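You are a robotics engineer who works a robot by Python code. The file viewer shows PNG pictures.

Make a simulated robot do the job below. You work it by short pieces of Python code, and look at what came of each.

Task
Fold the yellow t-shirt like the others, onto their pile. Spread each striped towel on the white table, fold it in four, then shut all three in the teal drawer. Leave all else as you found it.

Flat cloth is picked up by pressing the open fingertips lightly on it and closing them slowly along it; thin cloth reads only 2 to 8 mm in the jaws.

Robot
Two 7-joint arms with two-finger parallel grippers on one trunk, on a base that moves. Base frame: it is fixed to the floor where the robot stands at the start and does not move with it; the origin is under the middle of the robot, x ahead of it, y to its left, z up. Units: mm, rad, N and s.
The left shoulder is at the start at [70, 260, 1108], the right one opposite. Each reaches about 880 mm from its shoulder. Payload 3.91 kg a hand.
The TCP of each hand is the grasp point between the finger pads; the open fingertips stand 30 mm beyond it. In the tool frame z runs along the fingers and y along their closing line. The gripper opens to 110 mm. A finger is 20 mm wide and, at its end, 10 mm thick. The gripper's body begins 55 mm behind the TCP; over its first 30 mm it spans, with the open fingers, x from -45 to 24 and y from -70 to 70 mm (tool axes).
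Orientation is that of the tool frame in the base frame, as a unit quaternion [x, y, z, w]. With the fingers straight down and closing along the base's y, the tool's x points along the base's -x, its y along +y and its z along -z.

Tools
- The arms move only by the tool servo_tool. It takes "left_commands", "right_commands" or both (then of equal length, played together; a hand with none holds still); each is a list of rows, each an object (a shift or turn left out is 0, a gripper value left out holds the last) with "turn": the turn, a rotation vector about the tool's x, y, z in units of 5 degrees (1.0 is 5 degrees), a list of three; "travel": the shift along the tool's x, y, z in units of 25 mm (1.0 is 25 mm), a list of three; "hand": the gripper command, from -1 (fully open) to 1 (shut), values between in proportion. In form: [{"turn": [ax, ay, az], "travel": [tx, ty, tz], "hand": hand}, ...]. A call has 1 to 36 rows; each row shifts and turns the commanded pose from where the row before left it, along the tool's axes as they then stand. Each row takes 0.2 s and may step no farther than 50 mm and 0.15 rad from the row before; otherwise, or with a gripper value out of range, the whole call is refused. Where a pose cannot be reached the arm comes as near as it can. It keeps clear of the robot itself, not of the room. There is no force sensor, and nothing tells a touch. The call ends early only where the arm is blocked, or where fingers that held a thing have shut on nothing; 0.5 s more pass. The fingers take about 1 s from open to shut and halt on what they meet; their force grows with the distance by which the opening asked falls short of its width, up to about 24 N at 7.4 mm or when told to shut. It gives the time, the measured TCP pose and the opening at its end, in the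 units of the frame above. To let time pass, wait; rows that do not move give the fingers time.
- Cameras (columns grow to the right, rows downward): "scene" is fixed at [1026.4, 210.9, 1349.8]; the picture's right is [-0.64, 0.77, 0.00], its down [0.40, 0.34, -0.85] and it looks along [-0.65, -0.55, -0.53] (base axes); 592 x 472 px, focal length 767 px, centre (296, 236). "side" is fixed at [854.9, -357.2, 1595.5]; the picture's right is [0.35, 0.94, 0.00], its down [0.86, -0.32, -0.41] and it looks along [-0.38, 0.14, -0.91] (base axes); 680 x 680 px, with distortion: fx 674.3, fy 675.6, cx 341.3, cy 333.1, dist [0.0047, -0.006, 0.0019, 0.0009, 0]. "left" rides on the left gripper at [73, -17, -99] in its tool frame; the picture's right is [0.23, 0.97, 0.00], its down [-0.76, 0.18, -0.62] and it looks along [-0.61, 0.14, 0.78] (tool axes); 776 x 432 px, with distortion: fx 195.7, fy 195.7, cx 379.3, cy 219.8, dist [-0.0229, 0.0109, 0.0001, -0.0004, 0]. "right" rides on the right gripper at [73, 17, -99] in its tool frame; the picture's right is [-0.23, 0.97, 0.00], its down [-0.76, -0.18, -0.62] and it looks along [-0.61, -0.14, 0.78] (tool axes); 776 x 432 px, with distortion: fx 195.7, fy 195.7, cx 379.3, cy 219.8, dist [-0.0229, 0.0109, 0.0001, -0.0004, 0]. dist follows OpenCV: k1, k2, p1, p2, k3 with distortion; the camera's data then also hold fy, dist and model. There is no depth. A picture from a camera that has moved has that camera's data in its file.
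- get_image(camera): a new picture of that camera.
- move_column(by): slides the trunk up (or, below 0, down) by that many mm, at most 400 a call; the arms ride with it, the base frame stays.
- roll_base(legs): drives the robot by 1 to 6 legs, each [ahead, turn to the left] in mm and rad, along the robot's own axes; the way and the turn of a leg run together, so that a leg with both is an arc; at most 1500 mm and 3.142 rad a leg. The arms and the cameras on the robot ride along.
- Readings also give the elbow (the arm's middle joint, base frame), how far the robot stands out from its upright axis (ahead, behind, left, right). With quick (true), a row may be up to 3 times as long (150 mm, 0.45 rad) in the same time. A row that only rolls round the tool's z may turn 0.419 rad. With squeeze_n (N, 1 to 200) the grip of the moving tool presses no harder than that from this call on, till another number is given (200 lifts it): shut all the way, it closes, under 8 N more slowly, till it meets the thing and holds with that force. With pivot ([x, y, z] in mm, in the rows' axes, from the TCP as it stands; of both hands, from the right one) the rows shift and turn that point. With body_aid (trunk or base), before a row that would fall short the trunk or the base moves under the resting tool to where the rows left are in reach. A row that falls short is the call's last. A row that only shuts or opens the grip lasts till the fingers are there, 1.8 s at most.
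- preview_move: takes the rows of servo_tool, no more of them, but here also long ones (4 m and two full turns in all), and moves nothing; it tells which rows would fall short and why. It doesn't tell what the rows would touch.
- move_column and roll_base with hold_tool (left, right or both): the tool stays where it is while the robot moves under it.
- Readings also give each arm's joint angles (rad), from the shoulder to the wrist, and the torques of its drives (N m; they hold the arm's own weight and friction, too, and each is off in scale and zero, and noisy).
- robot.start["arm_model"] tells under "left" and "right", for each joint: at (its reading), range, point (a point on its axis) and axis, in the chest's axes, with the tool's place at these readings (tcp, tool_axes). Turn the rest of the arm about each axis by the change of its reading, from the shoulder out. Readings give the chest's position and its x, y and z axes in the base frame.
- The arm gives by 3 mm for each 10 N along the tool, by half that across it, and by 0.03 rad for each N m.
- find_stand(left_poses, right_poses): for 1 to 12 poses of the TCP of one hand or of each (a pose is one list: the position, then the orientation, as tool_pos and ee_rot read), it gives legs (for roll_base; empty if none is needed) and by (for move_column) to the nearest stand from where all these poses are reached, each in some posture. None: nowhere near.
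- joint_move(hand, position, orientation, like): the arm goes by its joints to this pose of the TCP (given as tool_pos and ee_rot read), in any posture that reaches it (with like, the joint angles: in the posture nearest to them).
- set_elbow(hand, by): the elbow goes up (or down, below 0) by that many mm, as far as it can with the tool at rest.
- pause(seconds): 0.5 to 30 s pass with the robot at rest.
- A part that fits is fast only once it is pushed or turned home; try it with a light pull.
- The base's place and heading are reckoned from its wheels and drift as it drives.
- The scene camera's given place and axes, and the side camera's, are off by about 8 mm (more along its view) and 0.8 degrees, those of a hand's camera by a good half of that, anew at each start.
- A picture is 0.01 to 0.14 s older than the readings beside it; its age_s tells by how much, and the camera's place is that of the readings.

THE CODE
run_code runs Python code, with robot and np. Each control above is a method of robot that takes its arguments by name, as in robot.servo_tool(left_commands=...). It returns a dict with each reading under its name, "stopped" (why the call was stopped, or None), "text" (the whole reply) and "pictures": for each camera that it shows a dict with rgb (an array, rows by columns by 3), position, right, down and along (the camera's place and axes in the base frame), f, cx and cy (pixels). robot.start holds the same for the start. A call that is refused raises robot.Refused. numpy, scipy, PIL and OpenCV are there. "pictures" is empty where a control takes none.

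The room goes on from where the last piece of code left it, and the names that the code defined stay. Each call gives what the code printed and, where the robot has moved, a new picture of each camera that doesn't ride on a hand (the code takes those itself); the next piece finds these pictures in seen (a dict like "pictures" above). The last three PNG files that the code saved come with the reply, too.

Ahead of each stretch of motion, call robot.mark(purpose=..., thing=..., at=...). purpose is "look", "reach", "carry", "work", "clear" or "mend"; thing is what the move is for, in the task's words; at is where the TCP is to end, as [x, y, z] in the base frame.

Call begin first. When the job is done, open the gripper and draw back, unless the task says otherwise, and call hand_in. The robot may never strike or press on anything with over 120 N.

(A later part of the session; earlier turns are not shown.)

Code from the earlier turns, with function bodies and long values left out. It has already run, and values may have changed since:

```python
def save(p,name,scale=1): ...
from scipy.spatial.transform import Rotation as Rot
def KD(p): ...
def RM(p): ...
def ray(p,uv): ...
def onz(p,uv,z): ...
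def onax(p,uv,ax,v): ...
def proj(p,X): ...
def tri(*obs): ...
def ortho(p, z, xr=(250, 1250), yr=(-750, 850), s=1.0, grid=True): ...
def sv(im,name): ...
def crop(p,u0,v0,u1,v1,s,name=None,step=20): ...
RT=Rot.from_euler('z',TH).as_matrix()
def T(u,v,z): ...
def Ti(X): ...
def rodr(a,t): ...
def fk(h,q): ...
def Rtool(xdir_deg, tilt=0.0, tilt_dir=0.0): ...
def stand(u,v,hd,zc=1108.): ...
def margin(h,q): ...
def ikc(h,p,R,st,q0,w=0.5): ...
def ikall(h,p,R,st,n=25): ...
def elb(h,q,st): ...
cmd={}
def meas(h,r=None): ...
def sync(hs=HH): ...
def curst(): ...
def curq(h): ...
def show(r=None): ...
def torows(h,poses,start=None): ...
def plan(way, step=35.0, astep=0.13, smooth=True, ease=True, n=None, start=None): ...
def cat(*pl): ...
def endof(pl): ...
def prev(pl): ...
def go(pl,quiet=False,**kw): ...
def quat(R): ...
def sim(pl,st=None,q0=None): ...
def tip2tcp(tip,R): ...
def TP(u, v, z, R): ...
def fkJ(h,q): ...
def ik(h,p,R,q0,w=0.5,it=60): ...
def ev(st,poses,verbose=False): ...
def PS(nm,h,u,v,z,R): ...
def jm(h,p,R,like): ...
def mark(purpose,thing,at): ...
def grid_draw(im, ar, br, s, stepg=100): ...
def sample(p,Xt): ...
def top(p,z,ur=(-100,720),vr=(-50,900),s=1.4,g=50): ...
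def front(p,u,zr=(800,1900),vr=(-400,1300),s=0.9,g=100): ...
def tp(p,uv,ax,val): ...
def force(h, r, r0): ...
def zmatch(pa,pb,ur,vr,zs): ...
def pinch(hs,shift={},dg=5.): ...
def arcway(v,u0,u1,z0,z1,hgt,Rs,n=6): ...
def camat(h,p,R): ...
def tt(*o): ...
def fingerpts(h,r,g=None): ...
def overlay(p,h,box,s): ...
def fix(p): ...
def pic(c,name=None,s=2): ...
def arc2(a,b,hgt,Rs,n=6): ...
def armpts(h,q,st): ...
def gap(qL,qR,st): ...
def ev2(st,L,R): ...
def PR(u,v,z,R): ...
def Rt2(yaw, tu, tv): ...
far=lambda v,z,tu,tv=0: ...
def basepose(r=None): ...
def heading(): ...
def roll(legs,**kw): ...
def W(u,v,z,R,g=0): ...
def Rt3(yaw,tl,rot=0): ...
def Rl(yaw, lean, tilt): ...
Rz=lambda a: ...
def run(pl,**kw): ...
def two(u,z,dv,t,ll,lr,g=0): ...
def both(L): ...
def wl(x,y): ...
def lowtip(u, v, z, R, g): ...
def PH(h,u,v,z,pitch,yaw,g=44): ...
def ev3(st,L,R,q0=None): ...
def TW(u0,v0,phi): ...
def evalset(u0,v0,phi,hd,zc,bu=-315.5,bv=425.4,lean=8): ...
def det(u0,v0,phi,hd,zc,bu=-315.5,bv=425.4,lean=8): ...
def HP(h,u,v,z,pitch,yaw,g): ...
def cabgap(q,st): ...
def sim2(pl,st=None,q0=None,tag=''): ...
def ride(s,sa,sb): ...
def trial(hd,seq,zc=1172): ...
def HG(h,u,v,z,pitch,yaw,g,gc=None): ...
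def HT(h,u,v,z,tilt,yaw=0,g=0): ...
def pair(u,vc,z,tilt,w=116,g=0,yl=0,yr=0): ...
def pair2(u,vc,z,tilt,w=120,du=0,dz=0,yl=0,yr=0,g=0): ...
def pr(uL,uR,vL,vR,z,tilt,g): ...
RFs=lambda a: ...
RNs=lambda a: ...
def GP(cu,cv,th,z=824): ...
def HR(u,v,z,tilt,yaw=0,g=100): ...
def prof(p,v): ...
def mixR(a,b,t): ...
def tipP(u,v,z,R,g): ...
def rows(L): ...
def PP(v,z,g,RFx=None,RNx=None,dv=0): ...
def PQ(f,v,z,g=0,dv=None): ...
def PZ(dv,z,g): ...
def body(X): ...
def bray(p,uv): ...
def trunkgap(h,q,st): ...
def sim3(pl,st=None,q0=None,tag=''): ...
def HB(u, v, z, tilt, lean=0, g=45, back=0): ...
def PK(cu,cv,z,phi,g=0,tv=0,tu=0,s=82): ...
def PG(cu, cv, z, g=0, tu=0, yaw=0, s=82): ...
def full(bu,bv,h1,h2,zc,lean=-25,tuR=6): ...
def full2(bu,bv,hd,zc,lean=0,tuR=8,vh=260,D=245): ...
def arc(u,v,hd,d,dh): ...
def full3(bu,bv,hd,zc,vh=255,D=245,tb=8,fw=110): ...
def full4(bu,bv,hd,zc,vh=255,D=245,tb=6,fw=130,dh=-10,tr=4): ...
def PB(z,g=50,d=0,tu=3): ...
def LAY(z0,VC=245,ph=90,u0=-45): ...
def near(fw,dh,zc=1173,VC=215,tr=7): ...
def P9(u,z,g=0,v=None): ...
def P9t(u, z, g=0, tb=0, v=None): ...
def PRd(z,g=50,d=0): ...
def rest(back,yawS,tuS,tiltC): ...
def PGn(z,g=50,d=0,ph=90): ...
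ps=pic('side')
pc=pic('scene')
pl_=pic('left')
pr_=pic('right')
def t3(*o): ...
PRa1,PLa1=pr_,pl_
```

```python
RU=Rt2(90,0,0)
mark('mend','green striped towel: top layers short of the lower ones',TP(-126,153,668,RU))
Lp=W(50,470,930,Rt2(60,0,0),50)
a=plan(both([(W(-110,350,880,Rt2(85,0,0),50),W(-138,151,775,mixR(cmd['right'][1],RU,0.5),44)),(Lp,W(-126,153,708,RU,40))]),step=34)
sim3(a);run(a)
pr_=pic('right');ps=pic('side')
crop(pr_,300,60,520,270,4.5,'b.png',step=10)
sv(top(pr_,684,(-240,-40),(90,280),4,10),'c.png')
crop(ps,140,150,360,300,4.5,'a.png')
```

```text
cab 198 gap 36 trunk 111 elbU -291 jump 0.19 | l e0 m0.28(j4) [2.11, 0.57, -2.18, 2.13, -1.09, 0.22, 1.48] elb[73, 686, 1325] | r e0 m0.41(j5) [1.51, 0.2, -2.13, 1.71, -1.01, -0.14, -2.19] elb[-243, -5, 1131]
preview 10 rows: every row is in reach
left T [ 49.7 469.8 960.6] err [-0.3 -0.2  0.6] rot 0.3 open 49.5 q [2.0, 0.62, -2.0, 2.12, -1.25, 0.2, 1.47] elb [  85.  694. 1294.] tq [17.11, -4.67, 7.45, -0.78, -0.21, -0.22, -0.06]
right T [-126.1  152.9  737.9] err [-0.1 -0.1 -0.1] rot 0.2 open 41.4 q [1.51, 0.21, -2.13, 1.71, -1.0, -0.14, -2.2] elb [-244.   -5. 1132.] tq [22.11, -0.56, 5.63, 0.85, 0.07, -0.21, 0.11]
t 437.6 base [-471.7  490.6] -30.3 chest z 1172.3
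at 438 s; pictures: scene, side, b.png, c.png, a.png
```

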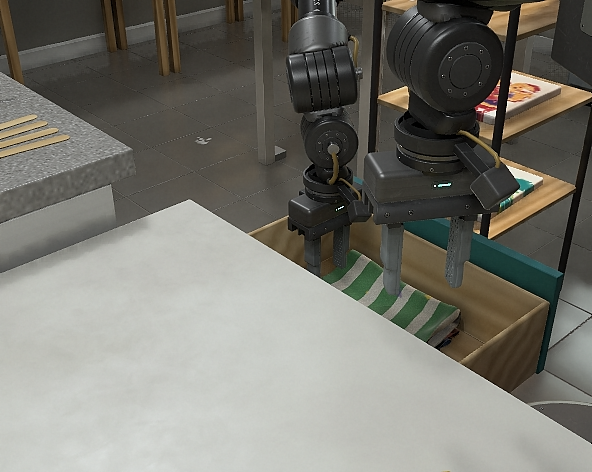

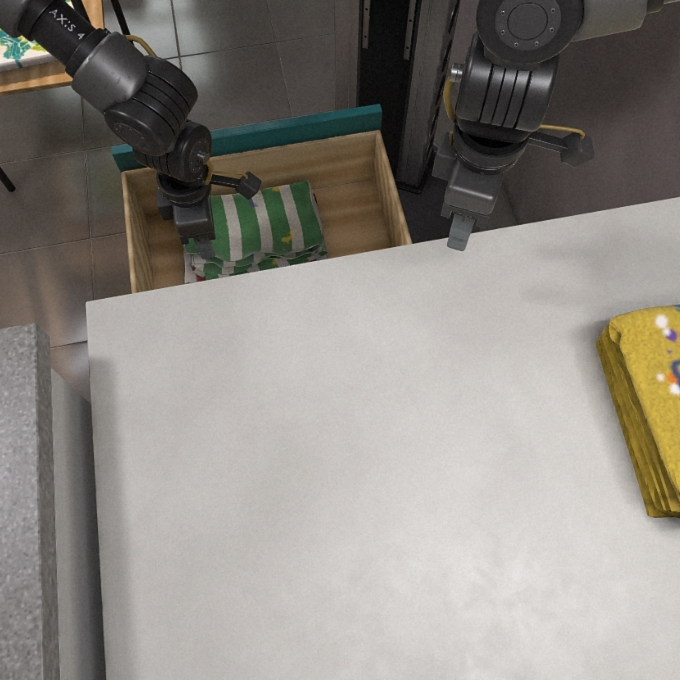

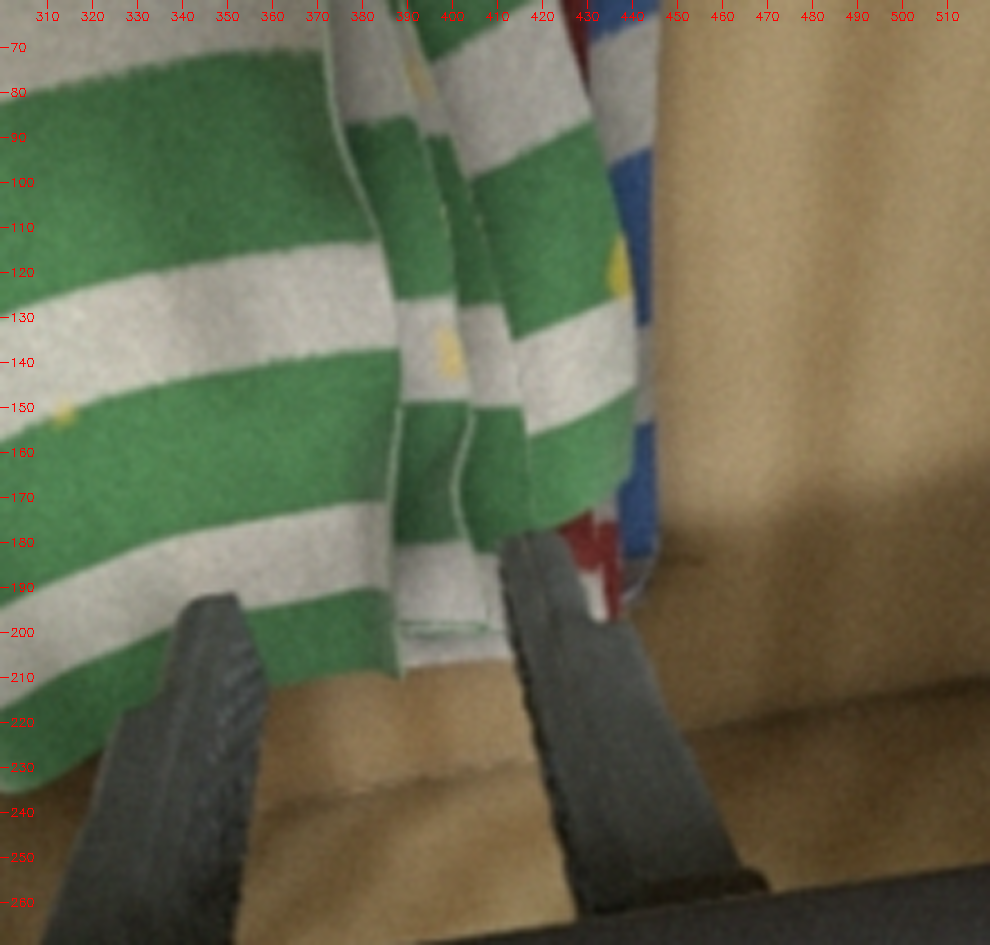

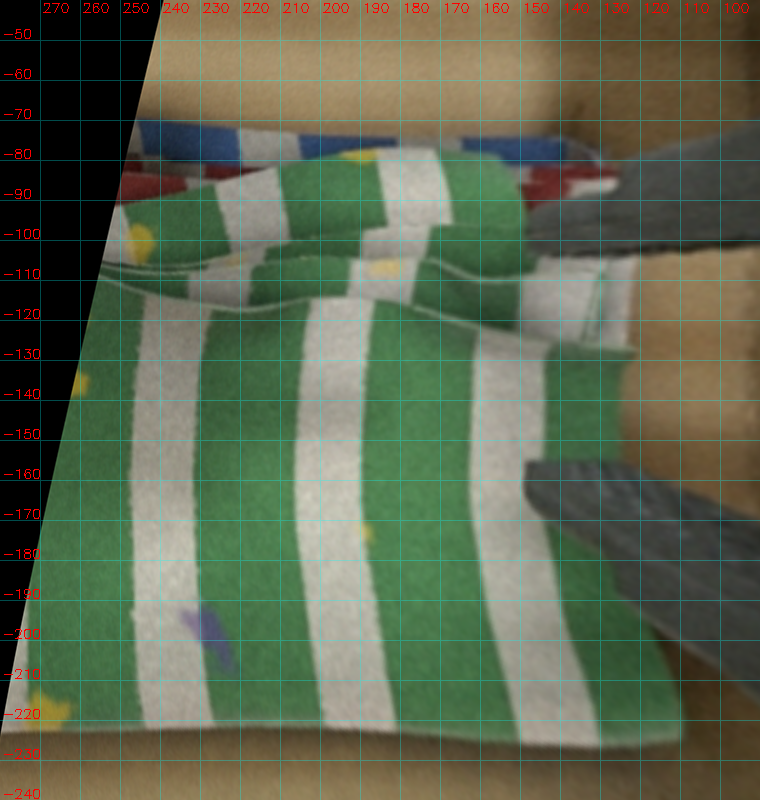

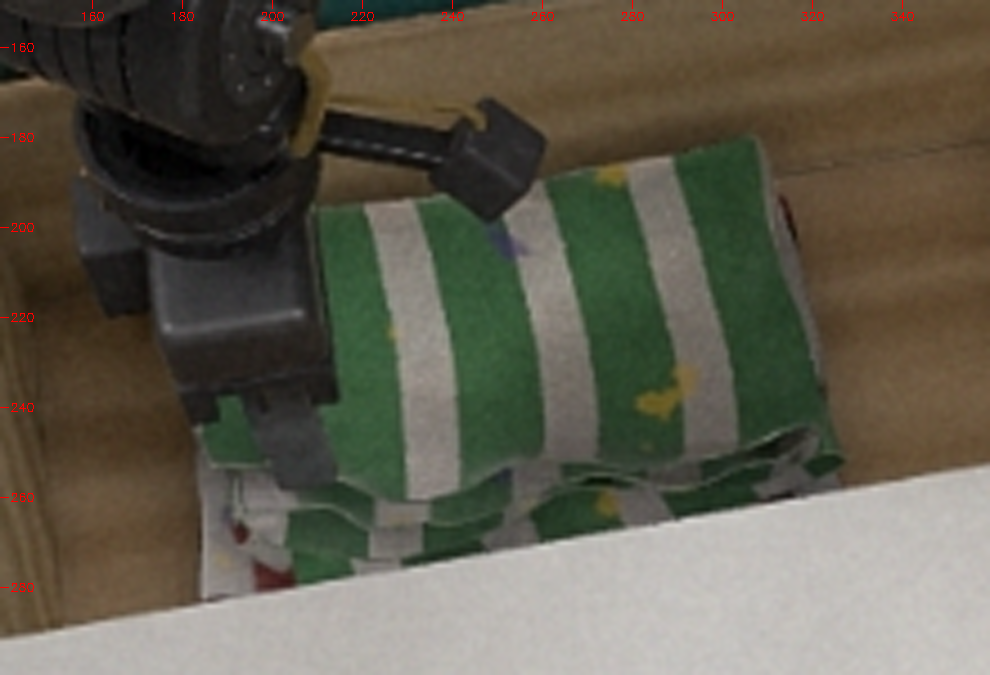

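```python
for nm,a_,b_ in [('L1 v137',(412.5,157),(386,190)),('L1 v155',(413,143),(387,171)),('L1 v183',(414,121),(388,137)),('L2 v150',(423.5,148),(403.5,179.5)),('L2 v180',(424.5,128.5),(404,148.5)),('L3 v178',(432.5,130),(416,150)),('L4',(448,128.5),(441,145)),('spot',(366,130.5),(314,151)),('c1',(413,170),(388.5,210))]:
    print(nm,t3((PRa1,a_),(pr_,b_)))
```

```text
L1 v137 ([-126.0, 136.0, 671.0], [0.5, 0.5])
L1 v155 ([-122.0, 153.0, 668.0], [0.1, 0.1])
L1 v183 ([-116.0, 179.0, 658.0], [0.3, 0.3])
L2 v150 ([-109.0, 145.0, 674.0], [0.4, 0.4])
L2 v180 ([-104.0, 167.0, 661.0], [0.0, 0.0])
L3 v178 ([-93.0, 163.0, 659.0], [0.1, 0.1])
L4 ([-70.0, 159.0, 650.0], [0.5, 0.5])
spot ([-183.0, 182.0, 658.0], [0.0, 0.0])
c1 ([-128.0, 120.0, 682.0], [0.2, 0.2])
at 438 s; pictures: none, as the robot has not moved
```

```python
run(plan({'right':[W(-125,140,690,RU,41.4),W(-125,139,662,RU,41.4)]},step=14))
pr_=pic('right');ps=pic('side')
crop(pr_,300,60,520,270,4.5,'b.png',step=10)
crop(ps,160,200,280,300,8,'a.png')
```

```text
preview 5 rows: every row is in reach
left T [ 49.5 469.7 960.6] err [-0.5 -0.3  0.6] rot 0.3 open 49.5 q [2.0, 0.62, -2.0, 2.12, -1.25, 0.2, 1.47] elb [  84.  694. 1294.] tq [17.08, -4.15, 7.54, -1.49, -0.14, -0.2, -0.11]
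right T [-124.8  139.   692.7] err [0.2 0.  0.7] rot 0.4 open 41.4 q [1.42, 0.21, -2.17, 1.59, -0.94, -0.15, -2.3] elb [-248.   -4. 1099.] tq [21.92, -0.63, 5.43, 0.74, 0.1, -0.25, 0.07]
t 438.9 base [-471.7  490.6] -30.3 chest z 1172.3
at 439 s; pictures: scene, side, b.png, a.png
```

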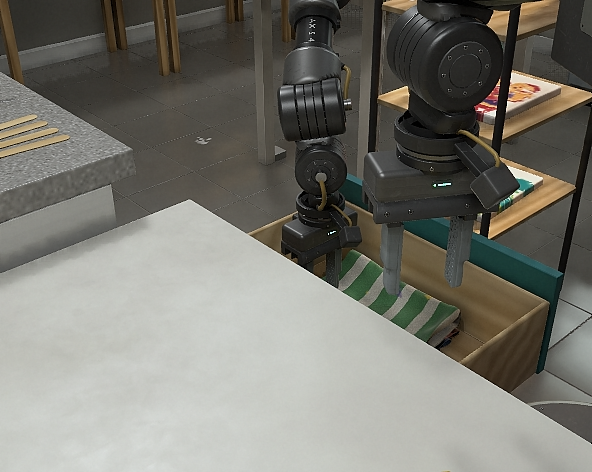

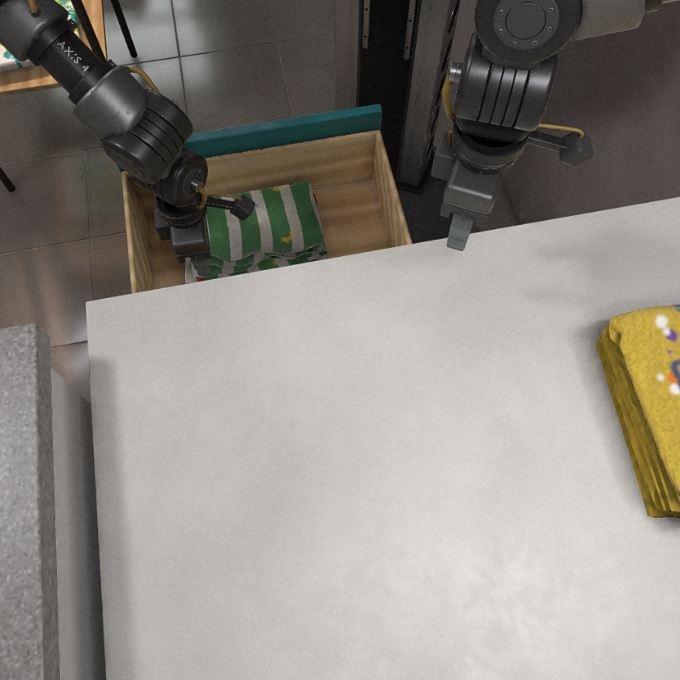

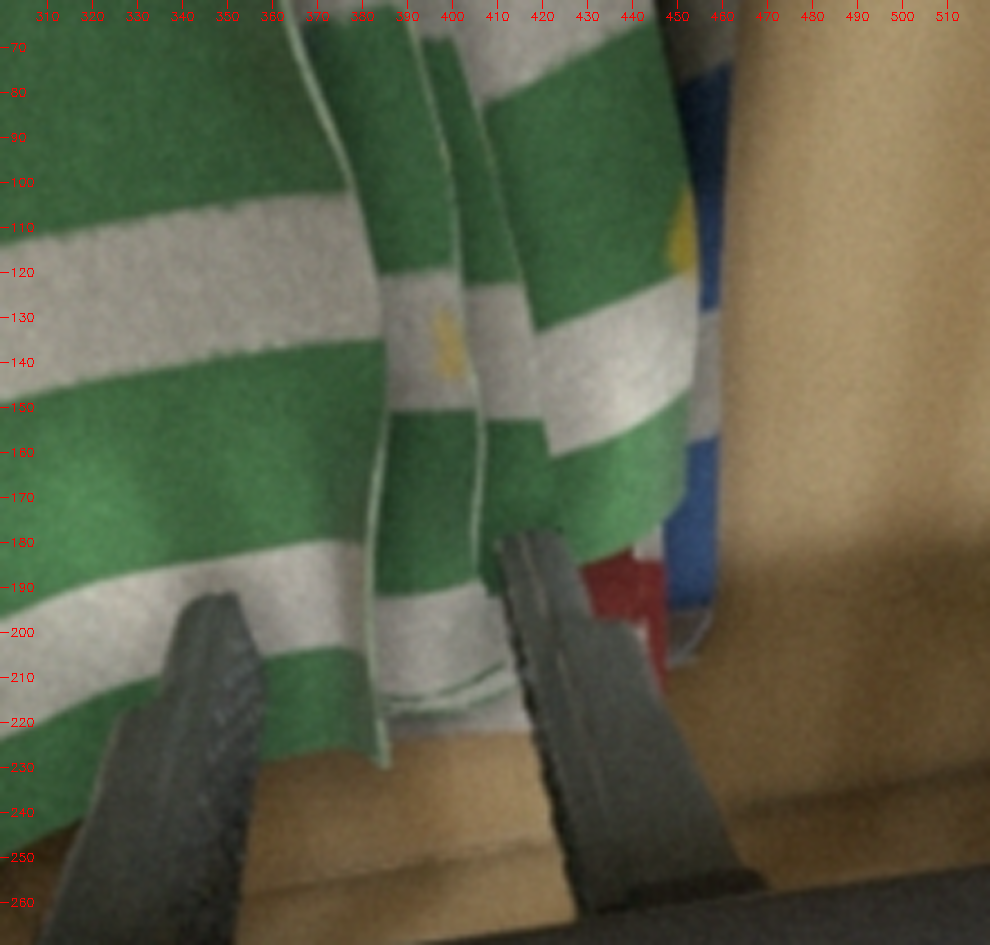

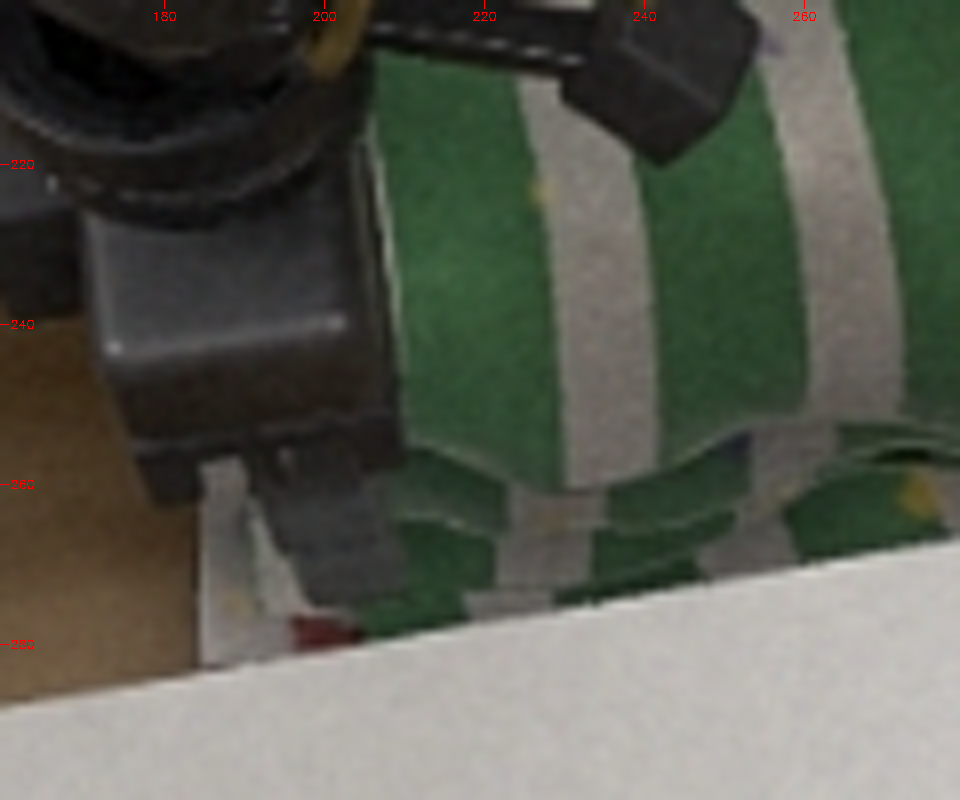

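```python
go(pinch(['right'],{'right':(-16,0,0)},dg=6))
run(plan({'right':[W(-134,139,678,RU,0)]},step=10))
pr_=pic('right');ps=pic('side')
crop(pr_,300,60,520,270,4.5,'b.png',step=10)
crop(ps,160,180,340,300,5.5,'a.png')
sv(top(pr_,662,(-240,-40),(90,280),4,10),'c.png')
```

```text
left T [ 49.6 469.8 960.6] err [-0.4 -0.2  0.6] rot 0.3 open 49.5 q [2.0, 0.62, -2.0, 2.12, -1.25, 0.2, 1.47] elb [  85.  694. 1294.] tq [16.49, -4.6, 7.03, -1.27, -0.1, -0.19, -0.13]
right T [-139.8  138.7  692.5] err [-0.4 -0.3  0.5] rot 0.2 open 5.1 q [1.42, 0.23, -2.18, 1.64, -0.94, -0.19, -2.28] elb [-254.  -10. 1099.] tq [21.63, -1.29, 5.71, 0.42, -0.16, -0.07, 0.07]
t 440.9 base [-471.7  490.6] -30.3 chest z 1172.3
preview 2 rows: every row is in reach
left T [ 49.5 469.8 960.6] err [-0.5 -0.2  0.6] rot 0.3 open 49.5 q [2.0, 0.62, -2.0, 2.12, -1.25, 0.2, 1.47] elb [  85.  694. 1294.] tq [16.84, -4.2, 8.02, -1.11, -0.09, -0.12, -0.14]
right T [-134.   138.4  707.9] err [ 0.  -0.6 -0.1] rot 0.2 open 5.1 q [1.45, 0.23, -2.16, 1.66, -0.96, -0.17, -2.26] elb [-252.  -12. 1110.] tq [21.68, -1.17, 5.78, 0.25, -0.03, -0.2, 0.03]
t 441.7 base [-471.7  490.6] -30.3 chest z 1172.3
at 442 s; pictures: scene, side, b.png, a.png, c.png
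```

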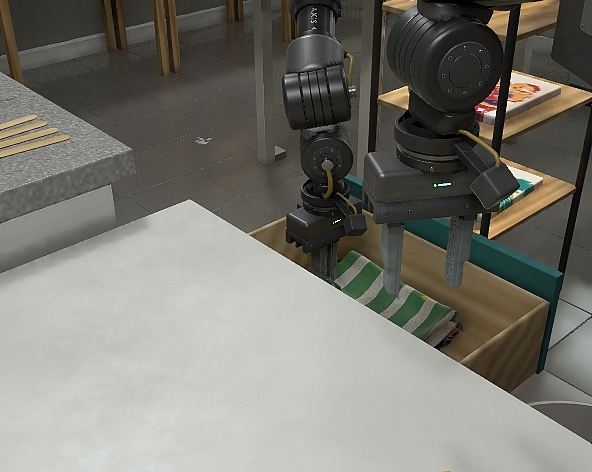

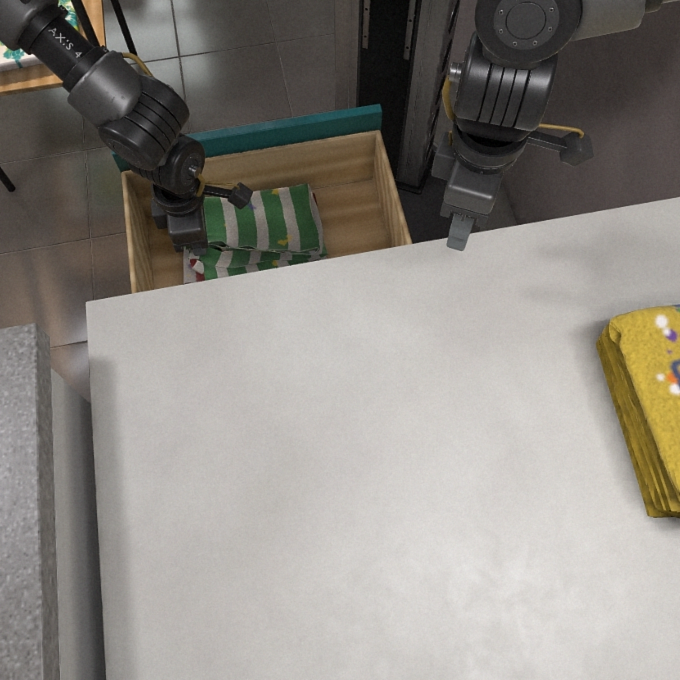

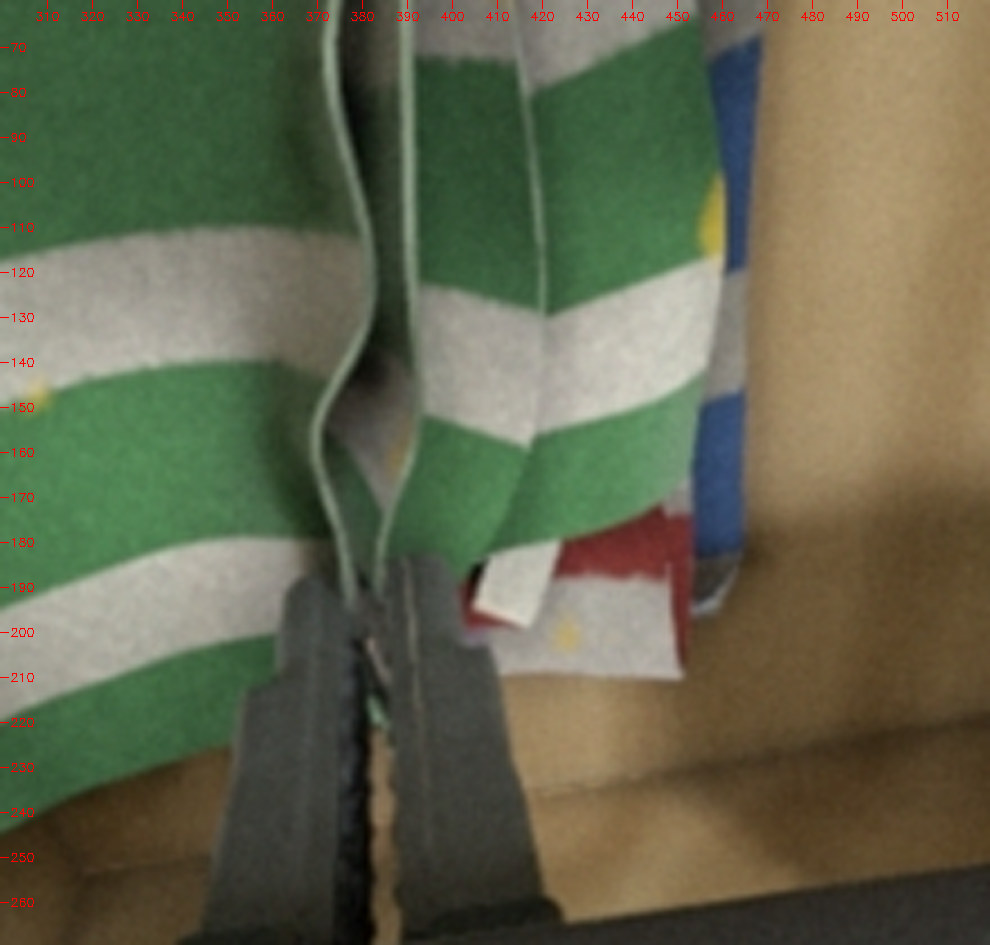

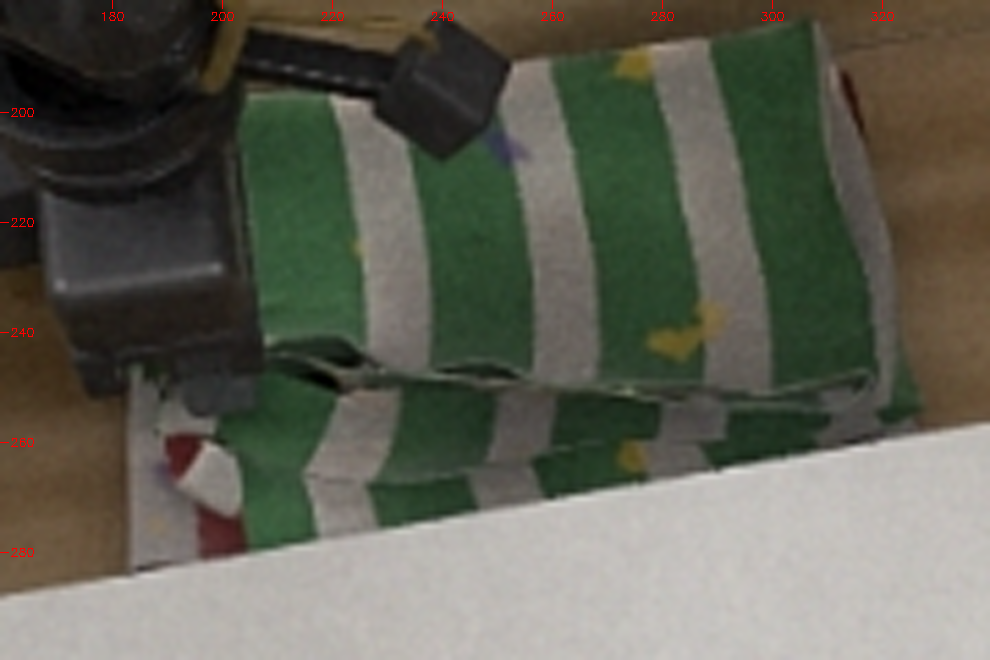

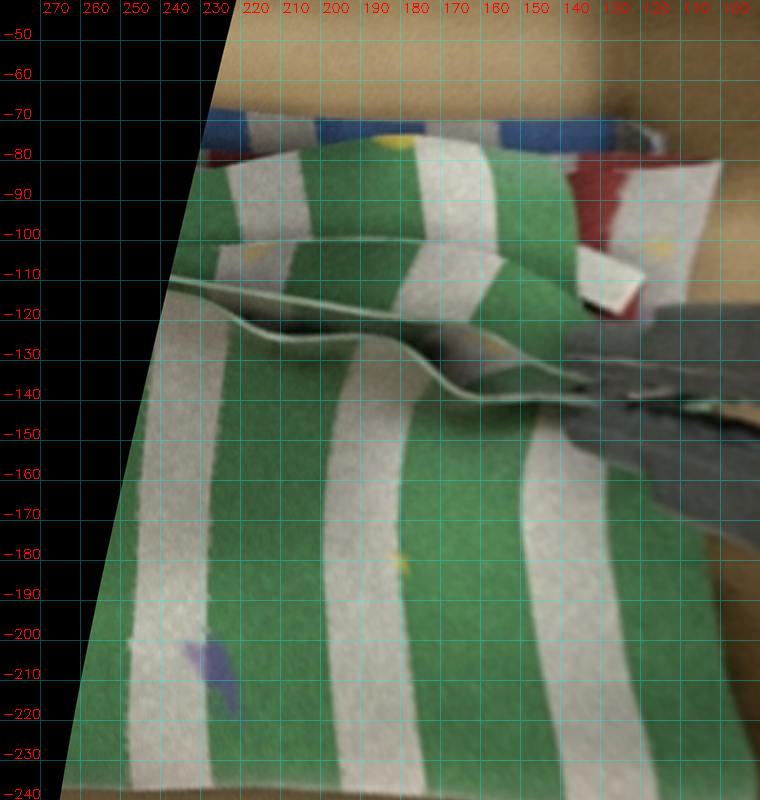

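```python
run(plan({'right':[W(-118,139,682,RU,0),W(-100,140,680,RU,0)]},step=10))
pr_=pic('right');ps=pic('side');pc=pic('scene')
crop(pr_,220,40,520,270,3.6,'b.png',step=20)
sv(np.vstack([crop(ps,160,170,360,290,5),crop(pc,290,230,490,370,5)]),'a.png')
sv(top(pr_,662,(-240,-40),(90,280),4,10),'c.png')
```

```text
preview 5 rows: every row is in reach
left T [ 49.6 469.8 960.5] err [-0.4 -0.2  0.5] rot 0.3 open 49.5 q [2.0, 0.62, -2.0, 2.12, -1.25, 0.2, 1.47] elb [  84.  694. 1294.] tq [16.76, -4.1, 7.13, -1.44, -0.03, -0.22, -0.09]
right T [-99.8 140.2 710.4] err [0.2 0.2 0.4] rot 0.2 open 5.1 q [1.45, 0.17, -2.15, 1.53, -0.97, -0.09, -2.31] elb [-238.    7. 1111.] tq [22.99, -0.53, 5.74, 0.07, 0.16, -0.31, 0.13]
t 443.2 base [-471.7  490.6] -30.3 chest z 1172.3
at 443 s; pictures: scene, side, b.png, a.png, c.png
```

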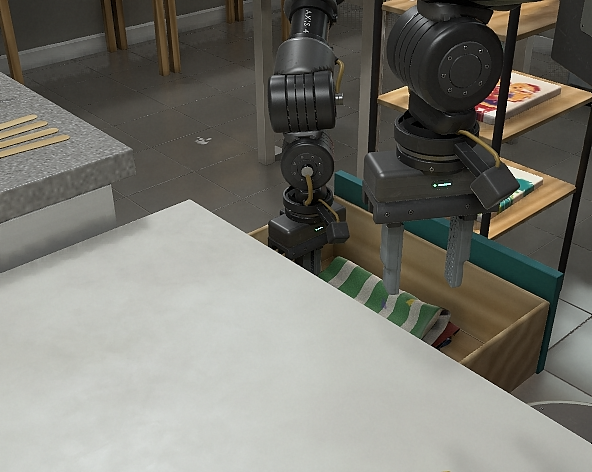

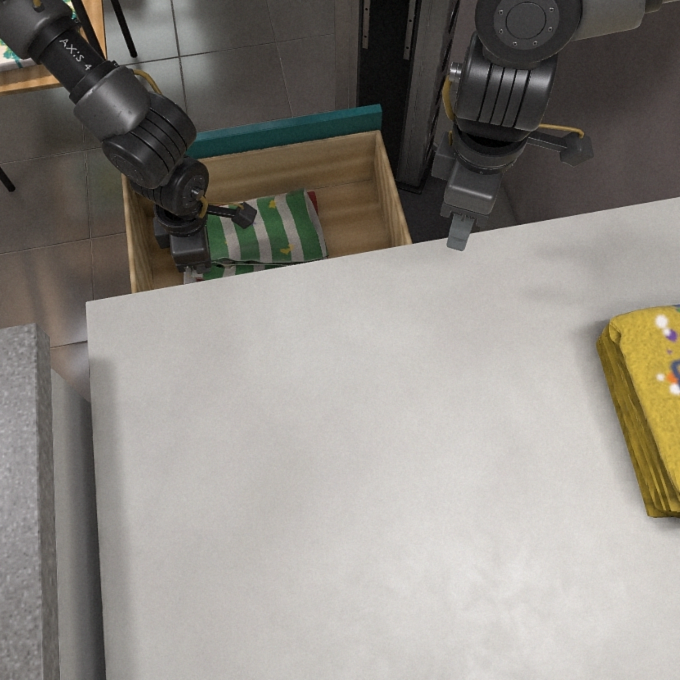

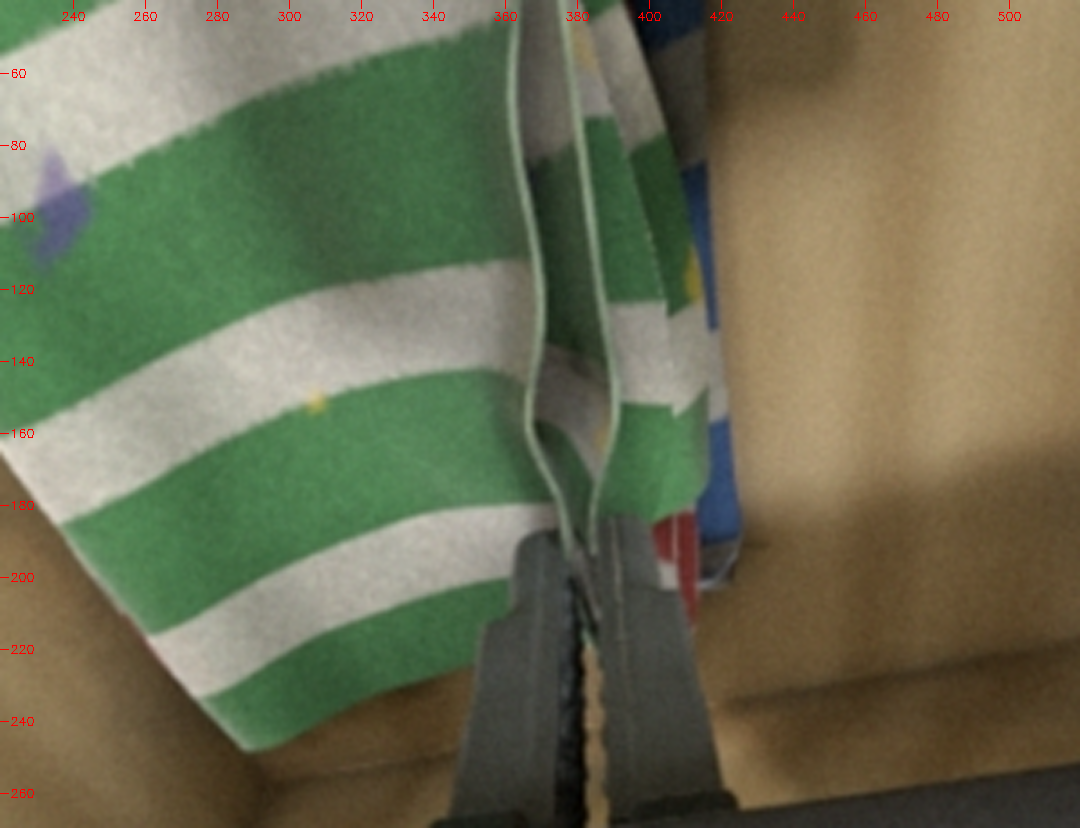

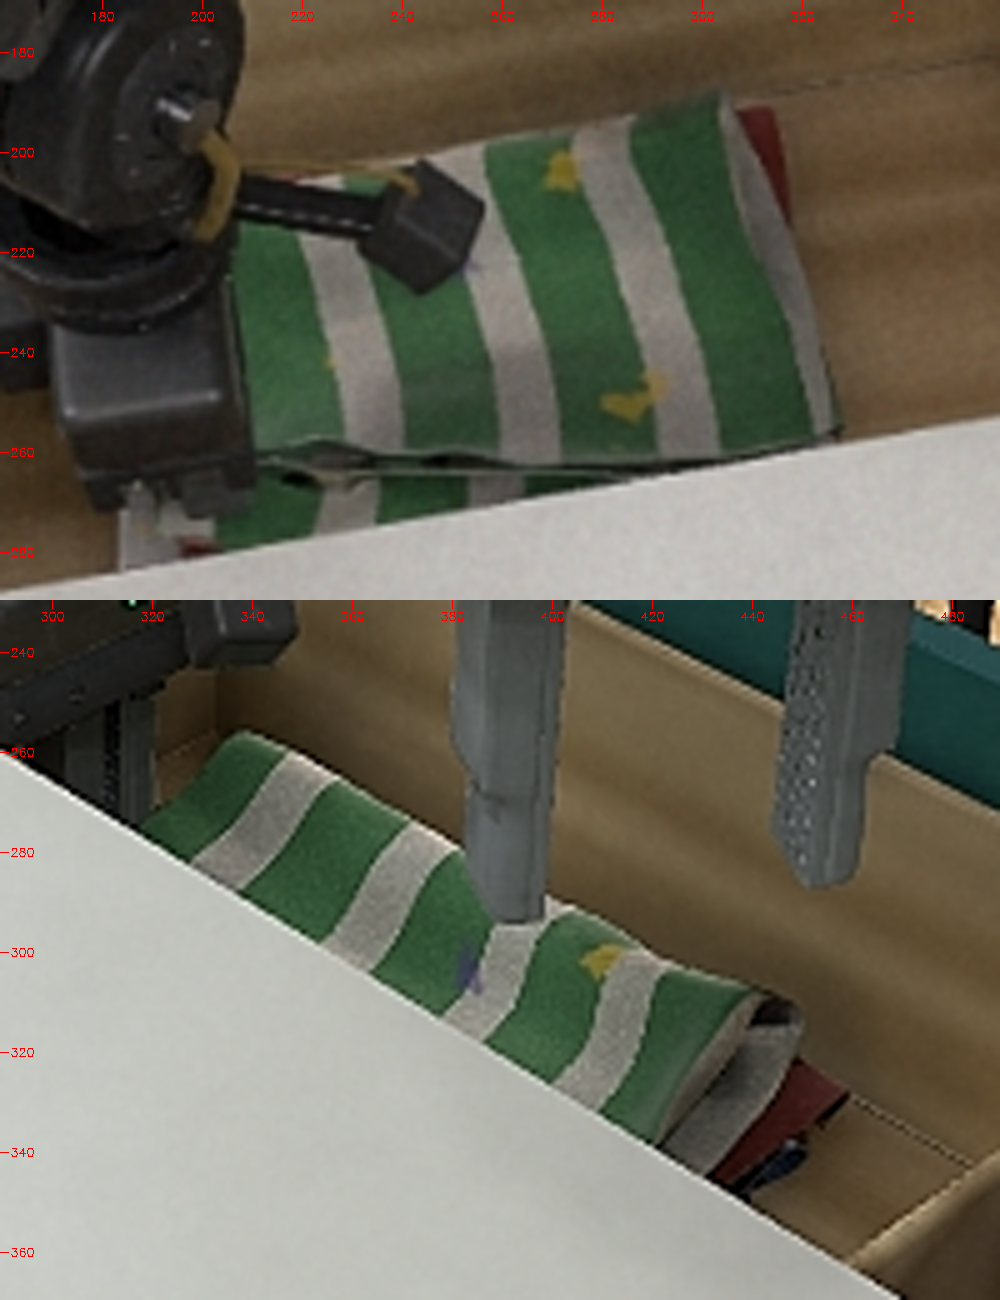

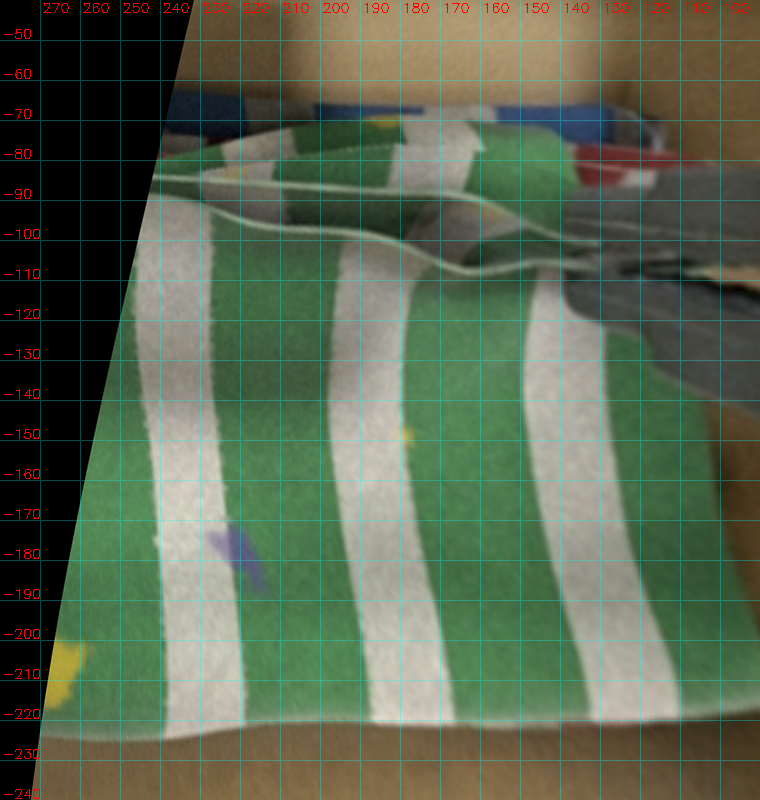

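```python
def R1(u,z,g,tb=0,v=140):
    M=RT@Rot.from_euler('y',tb,degrees=True).as_matrix()@RT.T;R=M@RU;return (T(u,v,z)-30*R[:,2],R,g)
p1={'right':[R1(-98,674,0,-1),R1(-97,669,0,-2),R1(-93,668,14,-3),R1(-86,668,28,-4),R1(-83,668,30,-5),R1(-76,667,30,-7),R1(-68,667,30,-9),R1(-66,671,30,-9)]}
p2=plan({'right':[R1(-72,700,32,-7),R1(-105,750,36,-3),R1(-150,800,40,0,v=160)]},start=endof(p1),step=28)
sim3(cat(p1,p2));run(cat(p1,p2))
PRb1=pr_;pr_=pic('right');ps=pic('side');pc=pic('scene')
crop(pr_,280,20,520,230,4.4,'b.png',step=20)
sv(np.vstack([crop(ps,160,170,360,290,5),crop(pc,290,230,490,370,5)]),'a.png')
sv(top(pr_,668,(-240,-40),(90,340),4,10),'c.png')
```

```text
cab 192 gap 242 trunk 141 elbU -253 jump 0.09 | r e0 m0.40(j5) [1.72, 0.24, -2.1, 1.98, -1.06, -0.05, -2.0] elb[-253, -16, 1212]
preview 15 rows: every row is in reach
left T [ 49.5 469.8 960.4] err [-0.5 -0.2  0.4] rot 0.3 open 49.5 q [2.0, 0.62, -2.0, 2.13, -1.25, 0.2, 1.47] elb [  84.  694. 1294.] tq [16.79, -4.1, 7.2, -0.93, -0.07, -0.26, -0.1]
right T [-150.2  159.6  830. ] err [-0.2 -0.4  0. ] rot 0.2 open 40.7 q [1.69, 0.26, -2.05, 1.97, -1.11, -0.06, -2.01] elb [-256.  -20. 1202.] tq [21.41, -0.72, 6.39, -0.25, 0.0, -0.05, 0.13]
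t 446.9 base [-471.7  490.6] -30.3 chest z 1172.0
at 447 s; pictures: scene, side, b.png, a.png, c.png
```

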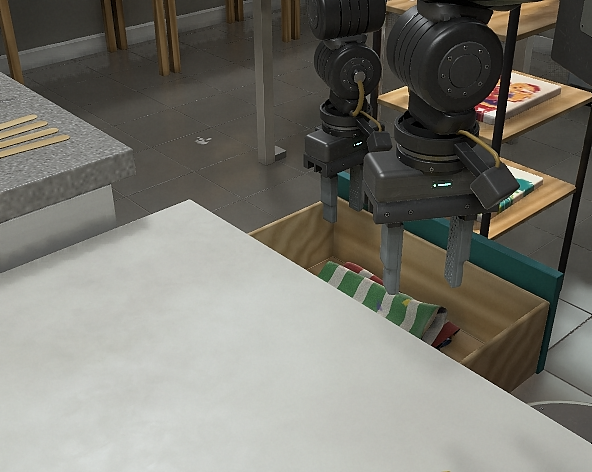

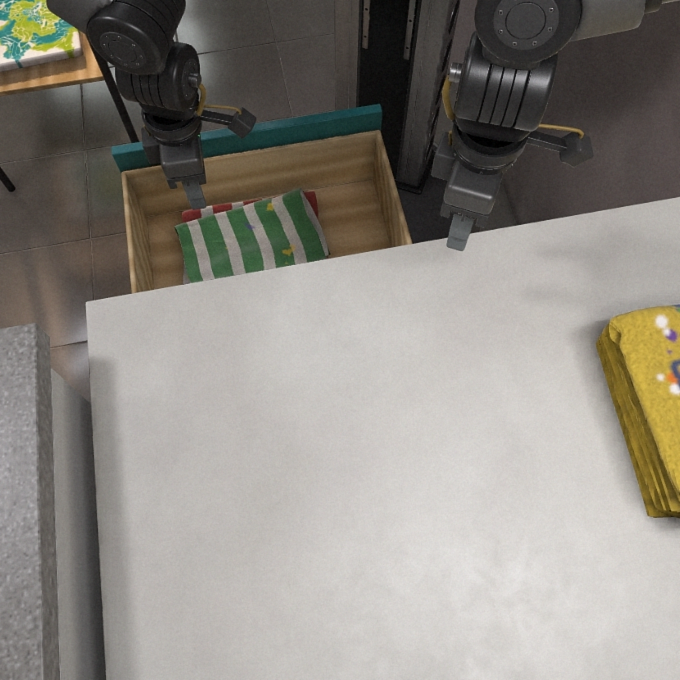

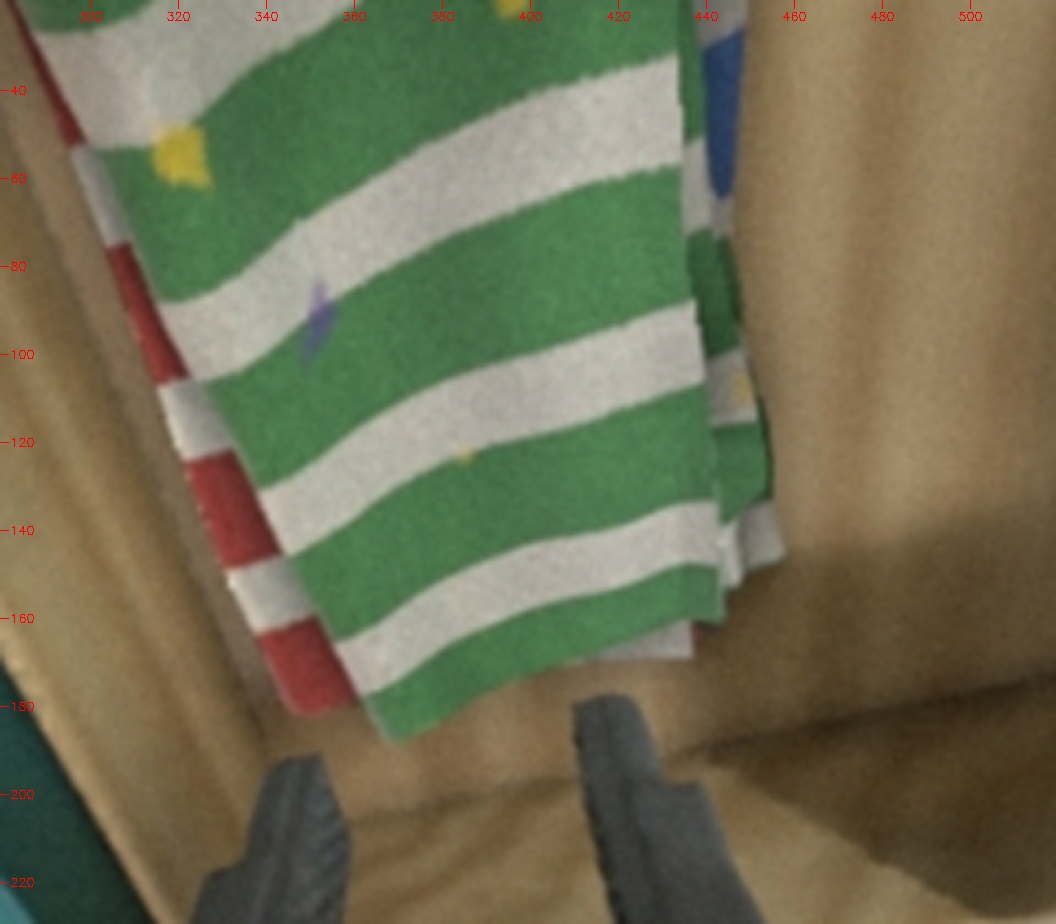

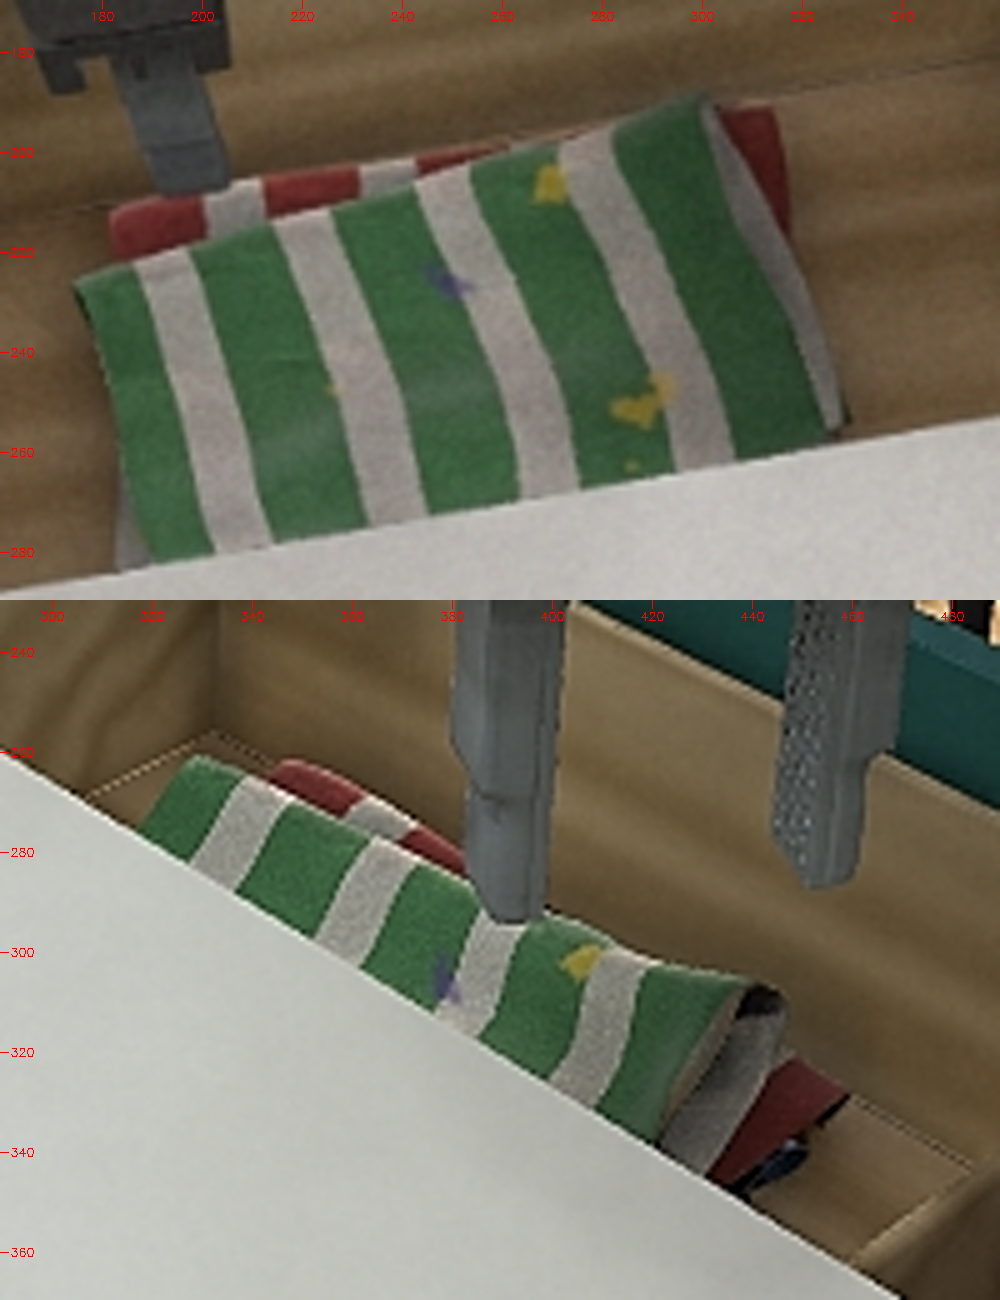

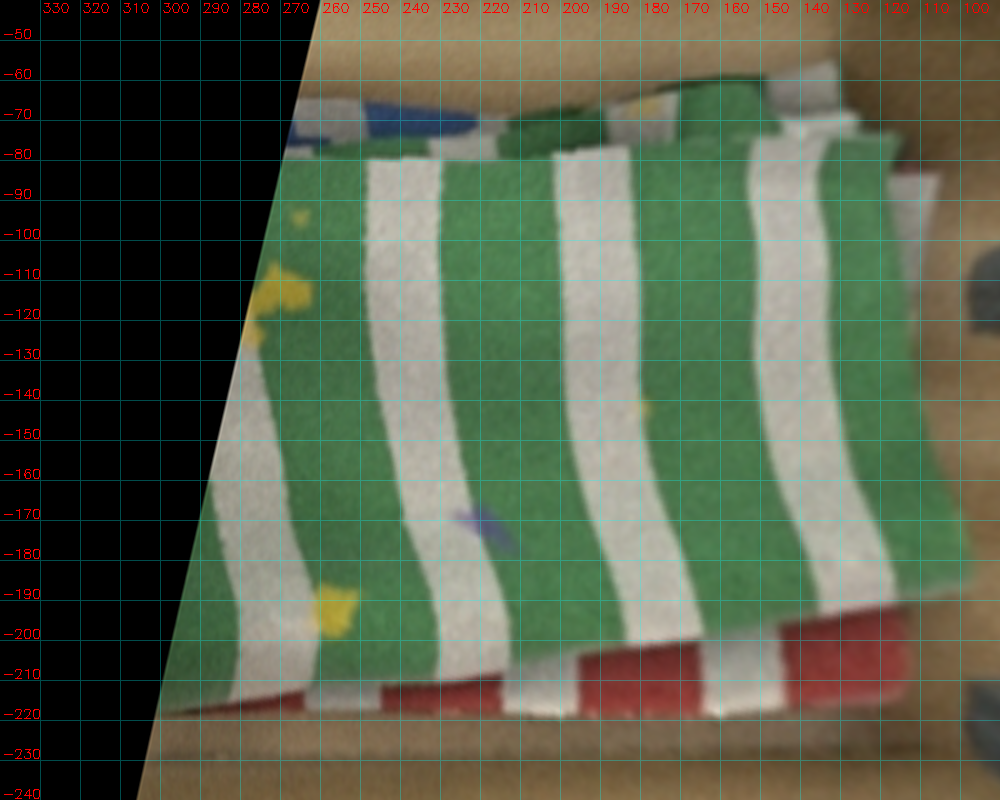

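```python
print('left top',t3((pc,(441,307)),(ps,(300.5,189))))
print('right top',t3((pc,(328,261)),(ps,(175,227))))
print('spot',t3((pc,(405.5,302)),(ps,(269.5,206))))
print('red spine L',t3((pc,(459,329)),(ps,(314,191))))
print('red spine R',t3((pc,(347,261.5)),(ps,(182,212))))
pl_=pic('left');save(pl_,'a.png',1.6)
```

```text
left top ([-209.0, 309.0, 690.0], [4.8, 4.8])
right top ([-187.0, 99.0, 675.0], [6.0, 6.0])
spot ([-197.0, 255.0, 675.0], [5.3, 5.3])
red spine L ([-225.0, 333.0, 656.0], [4.7, 4.7])
red spine R ([-218.0, 112.0, 667.0], [6.7, 6.7])
at 447 s; pictures: a.png
```

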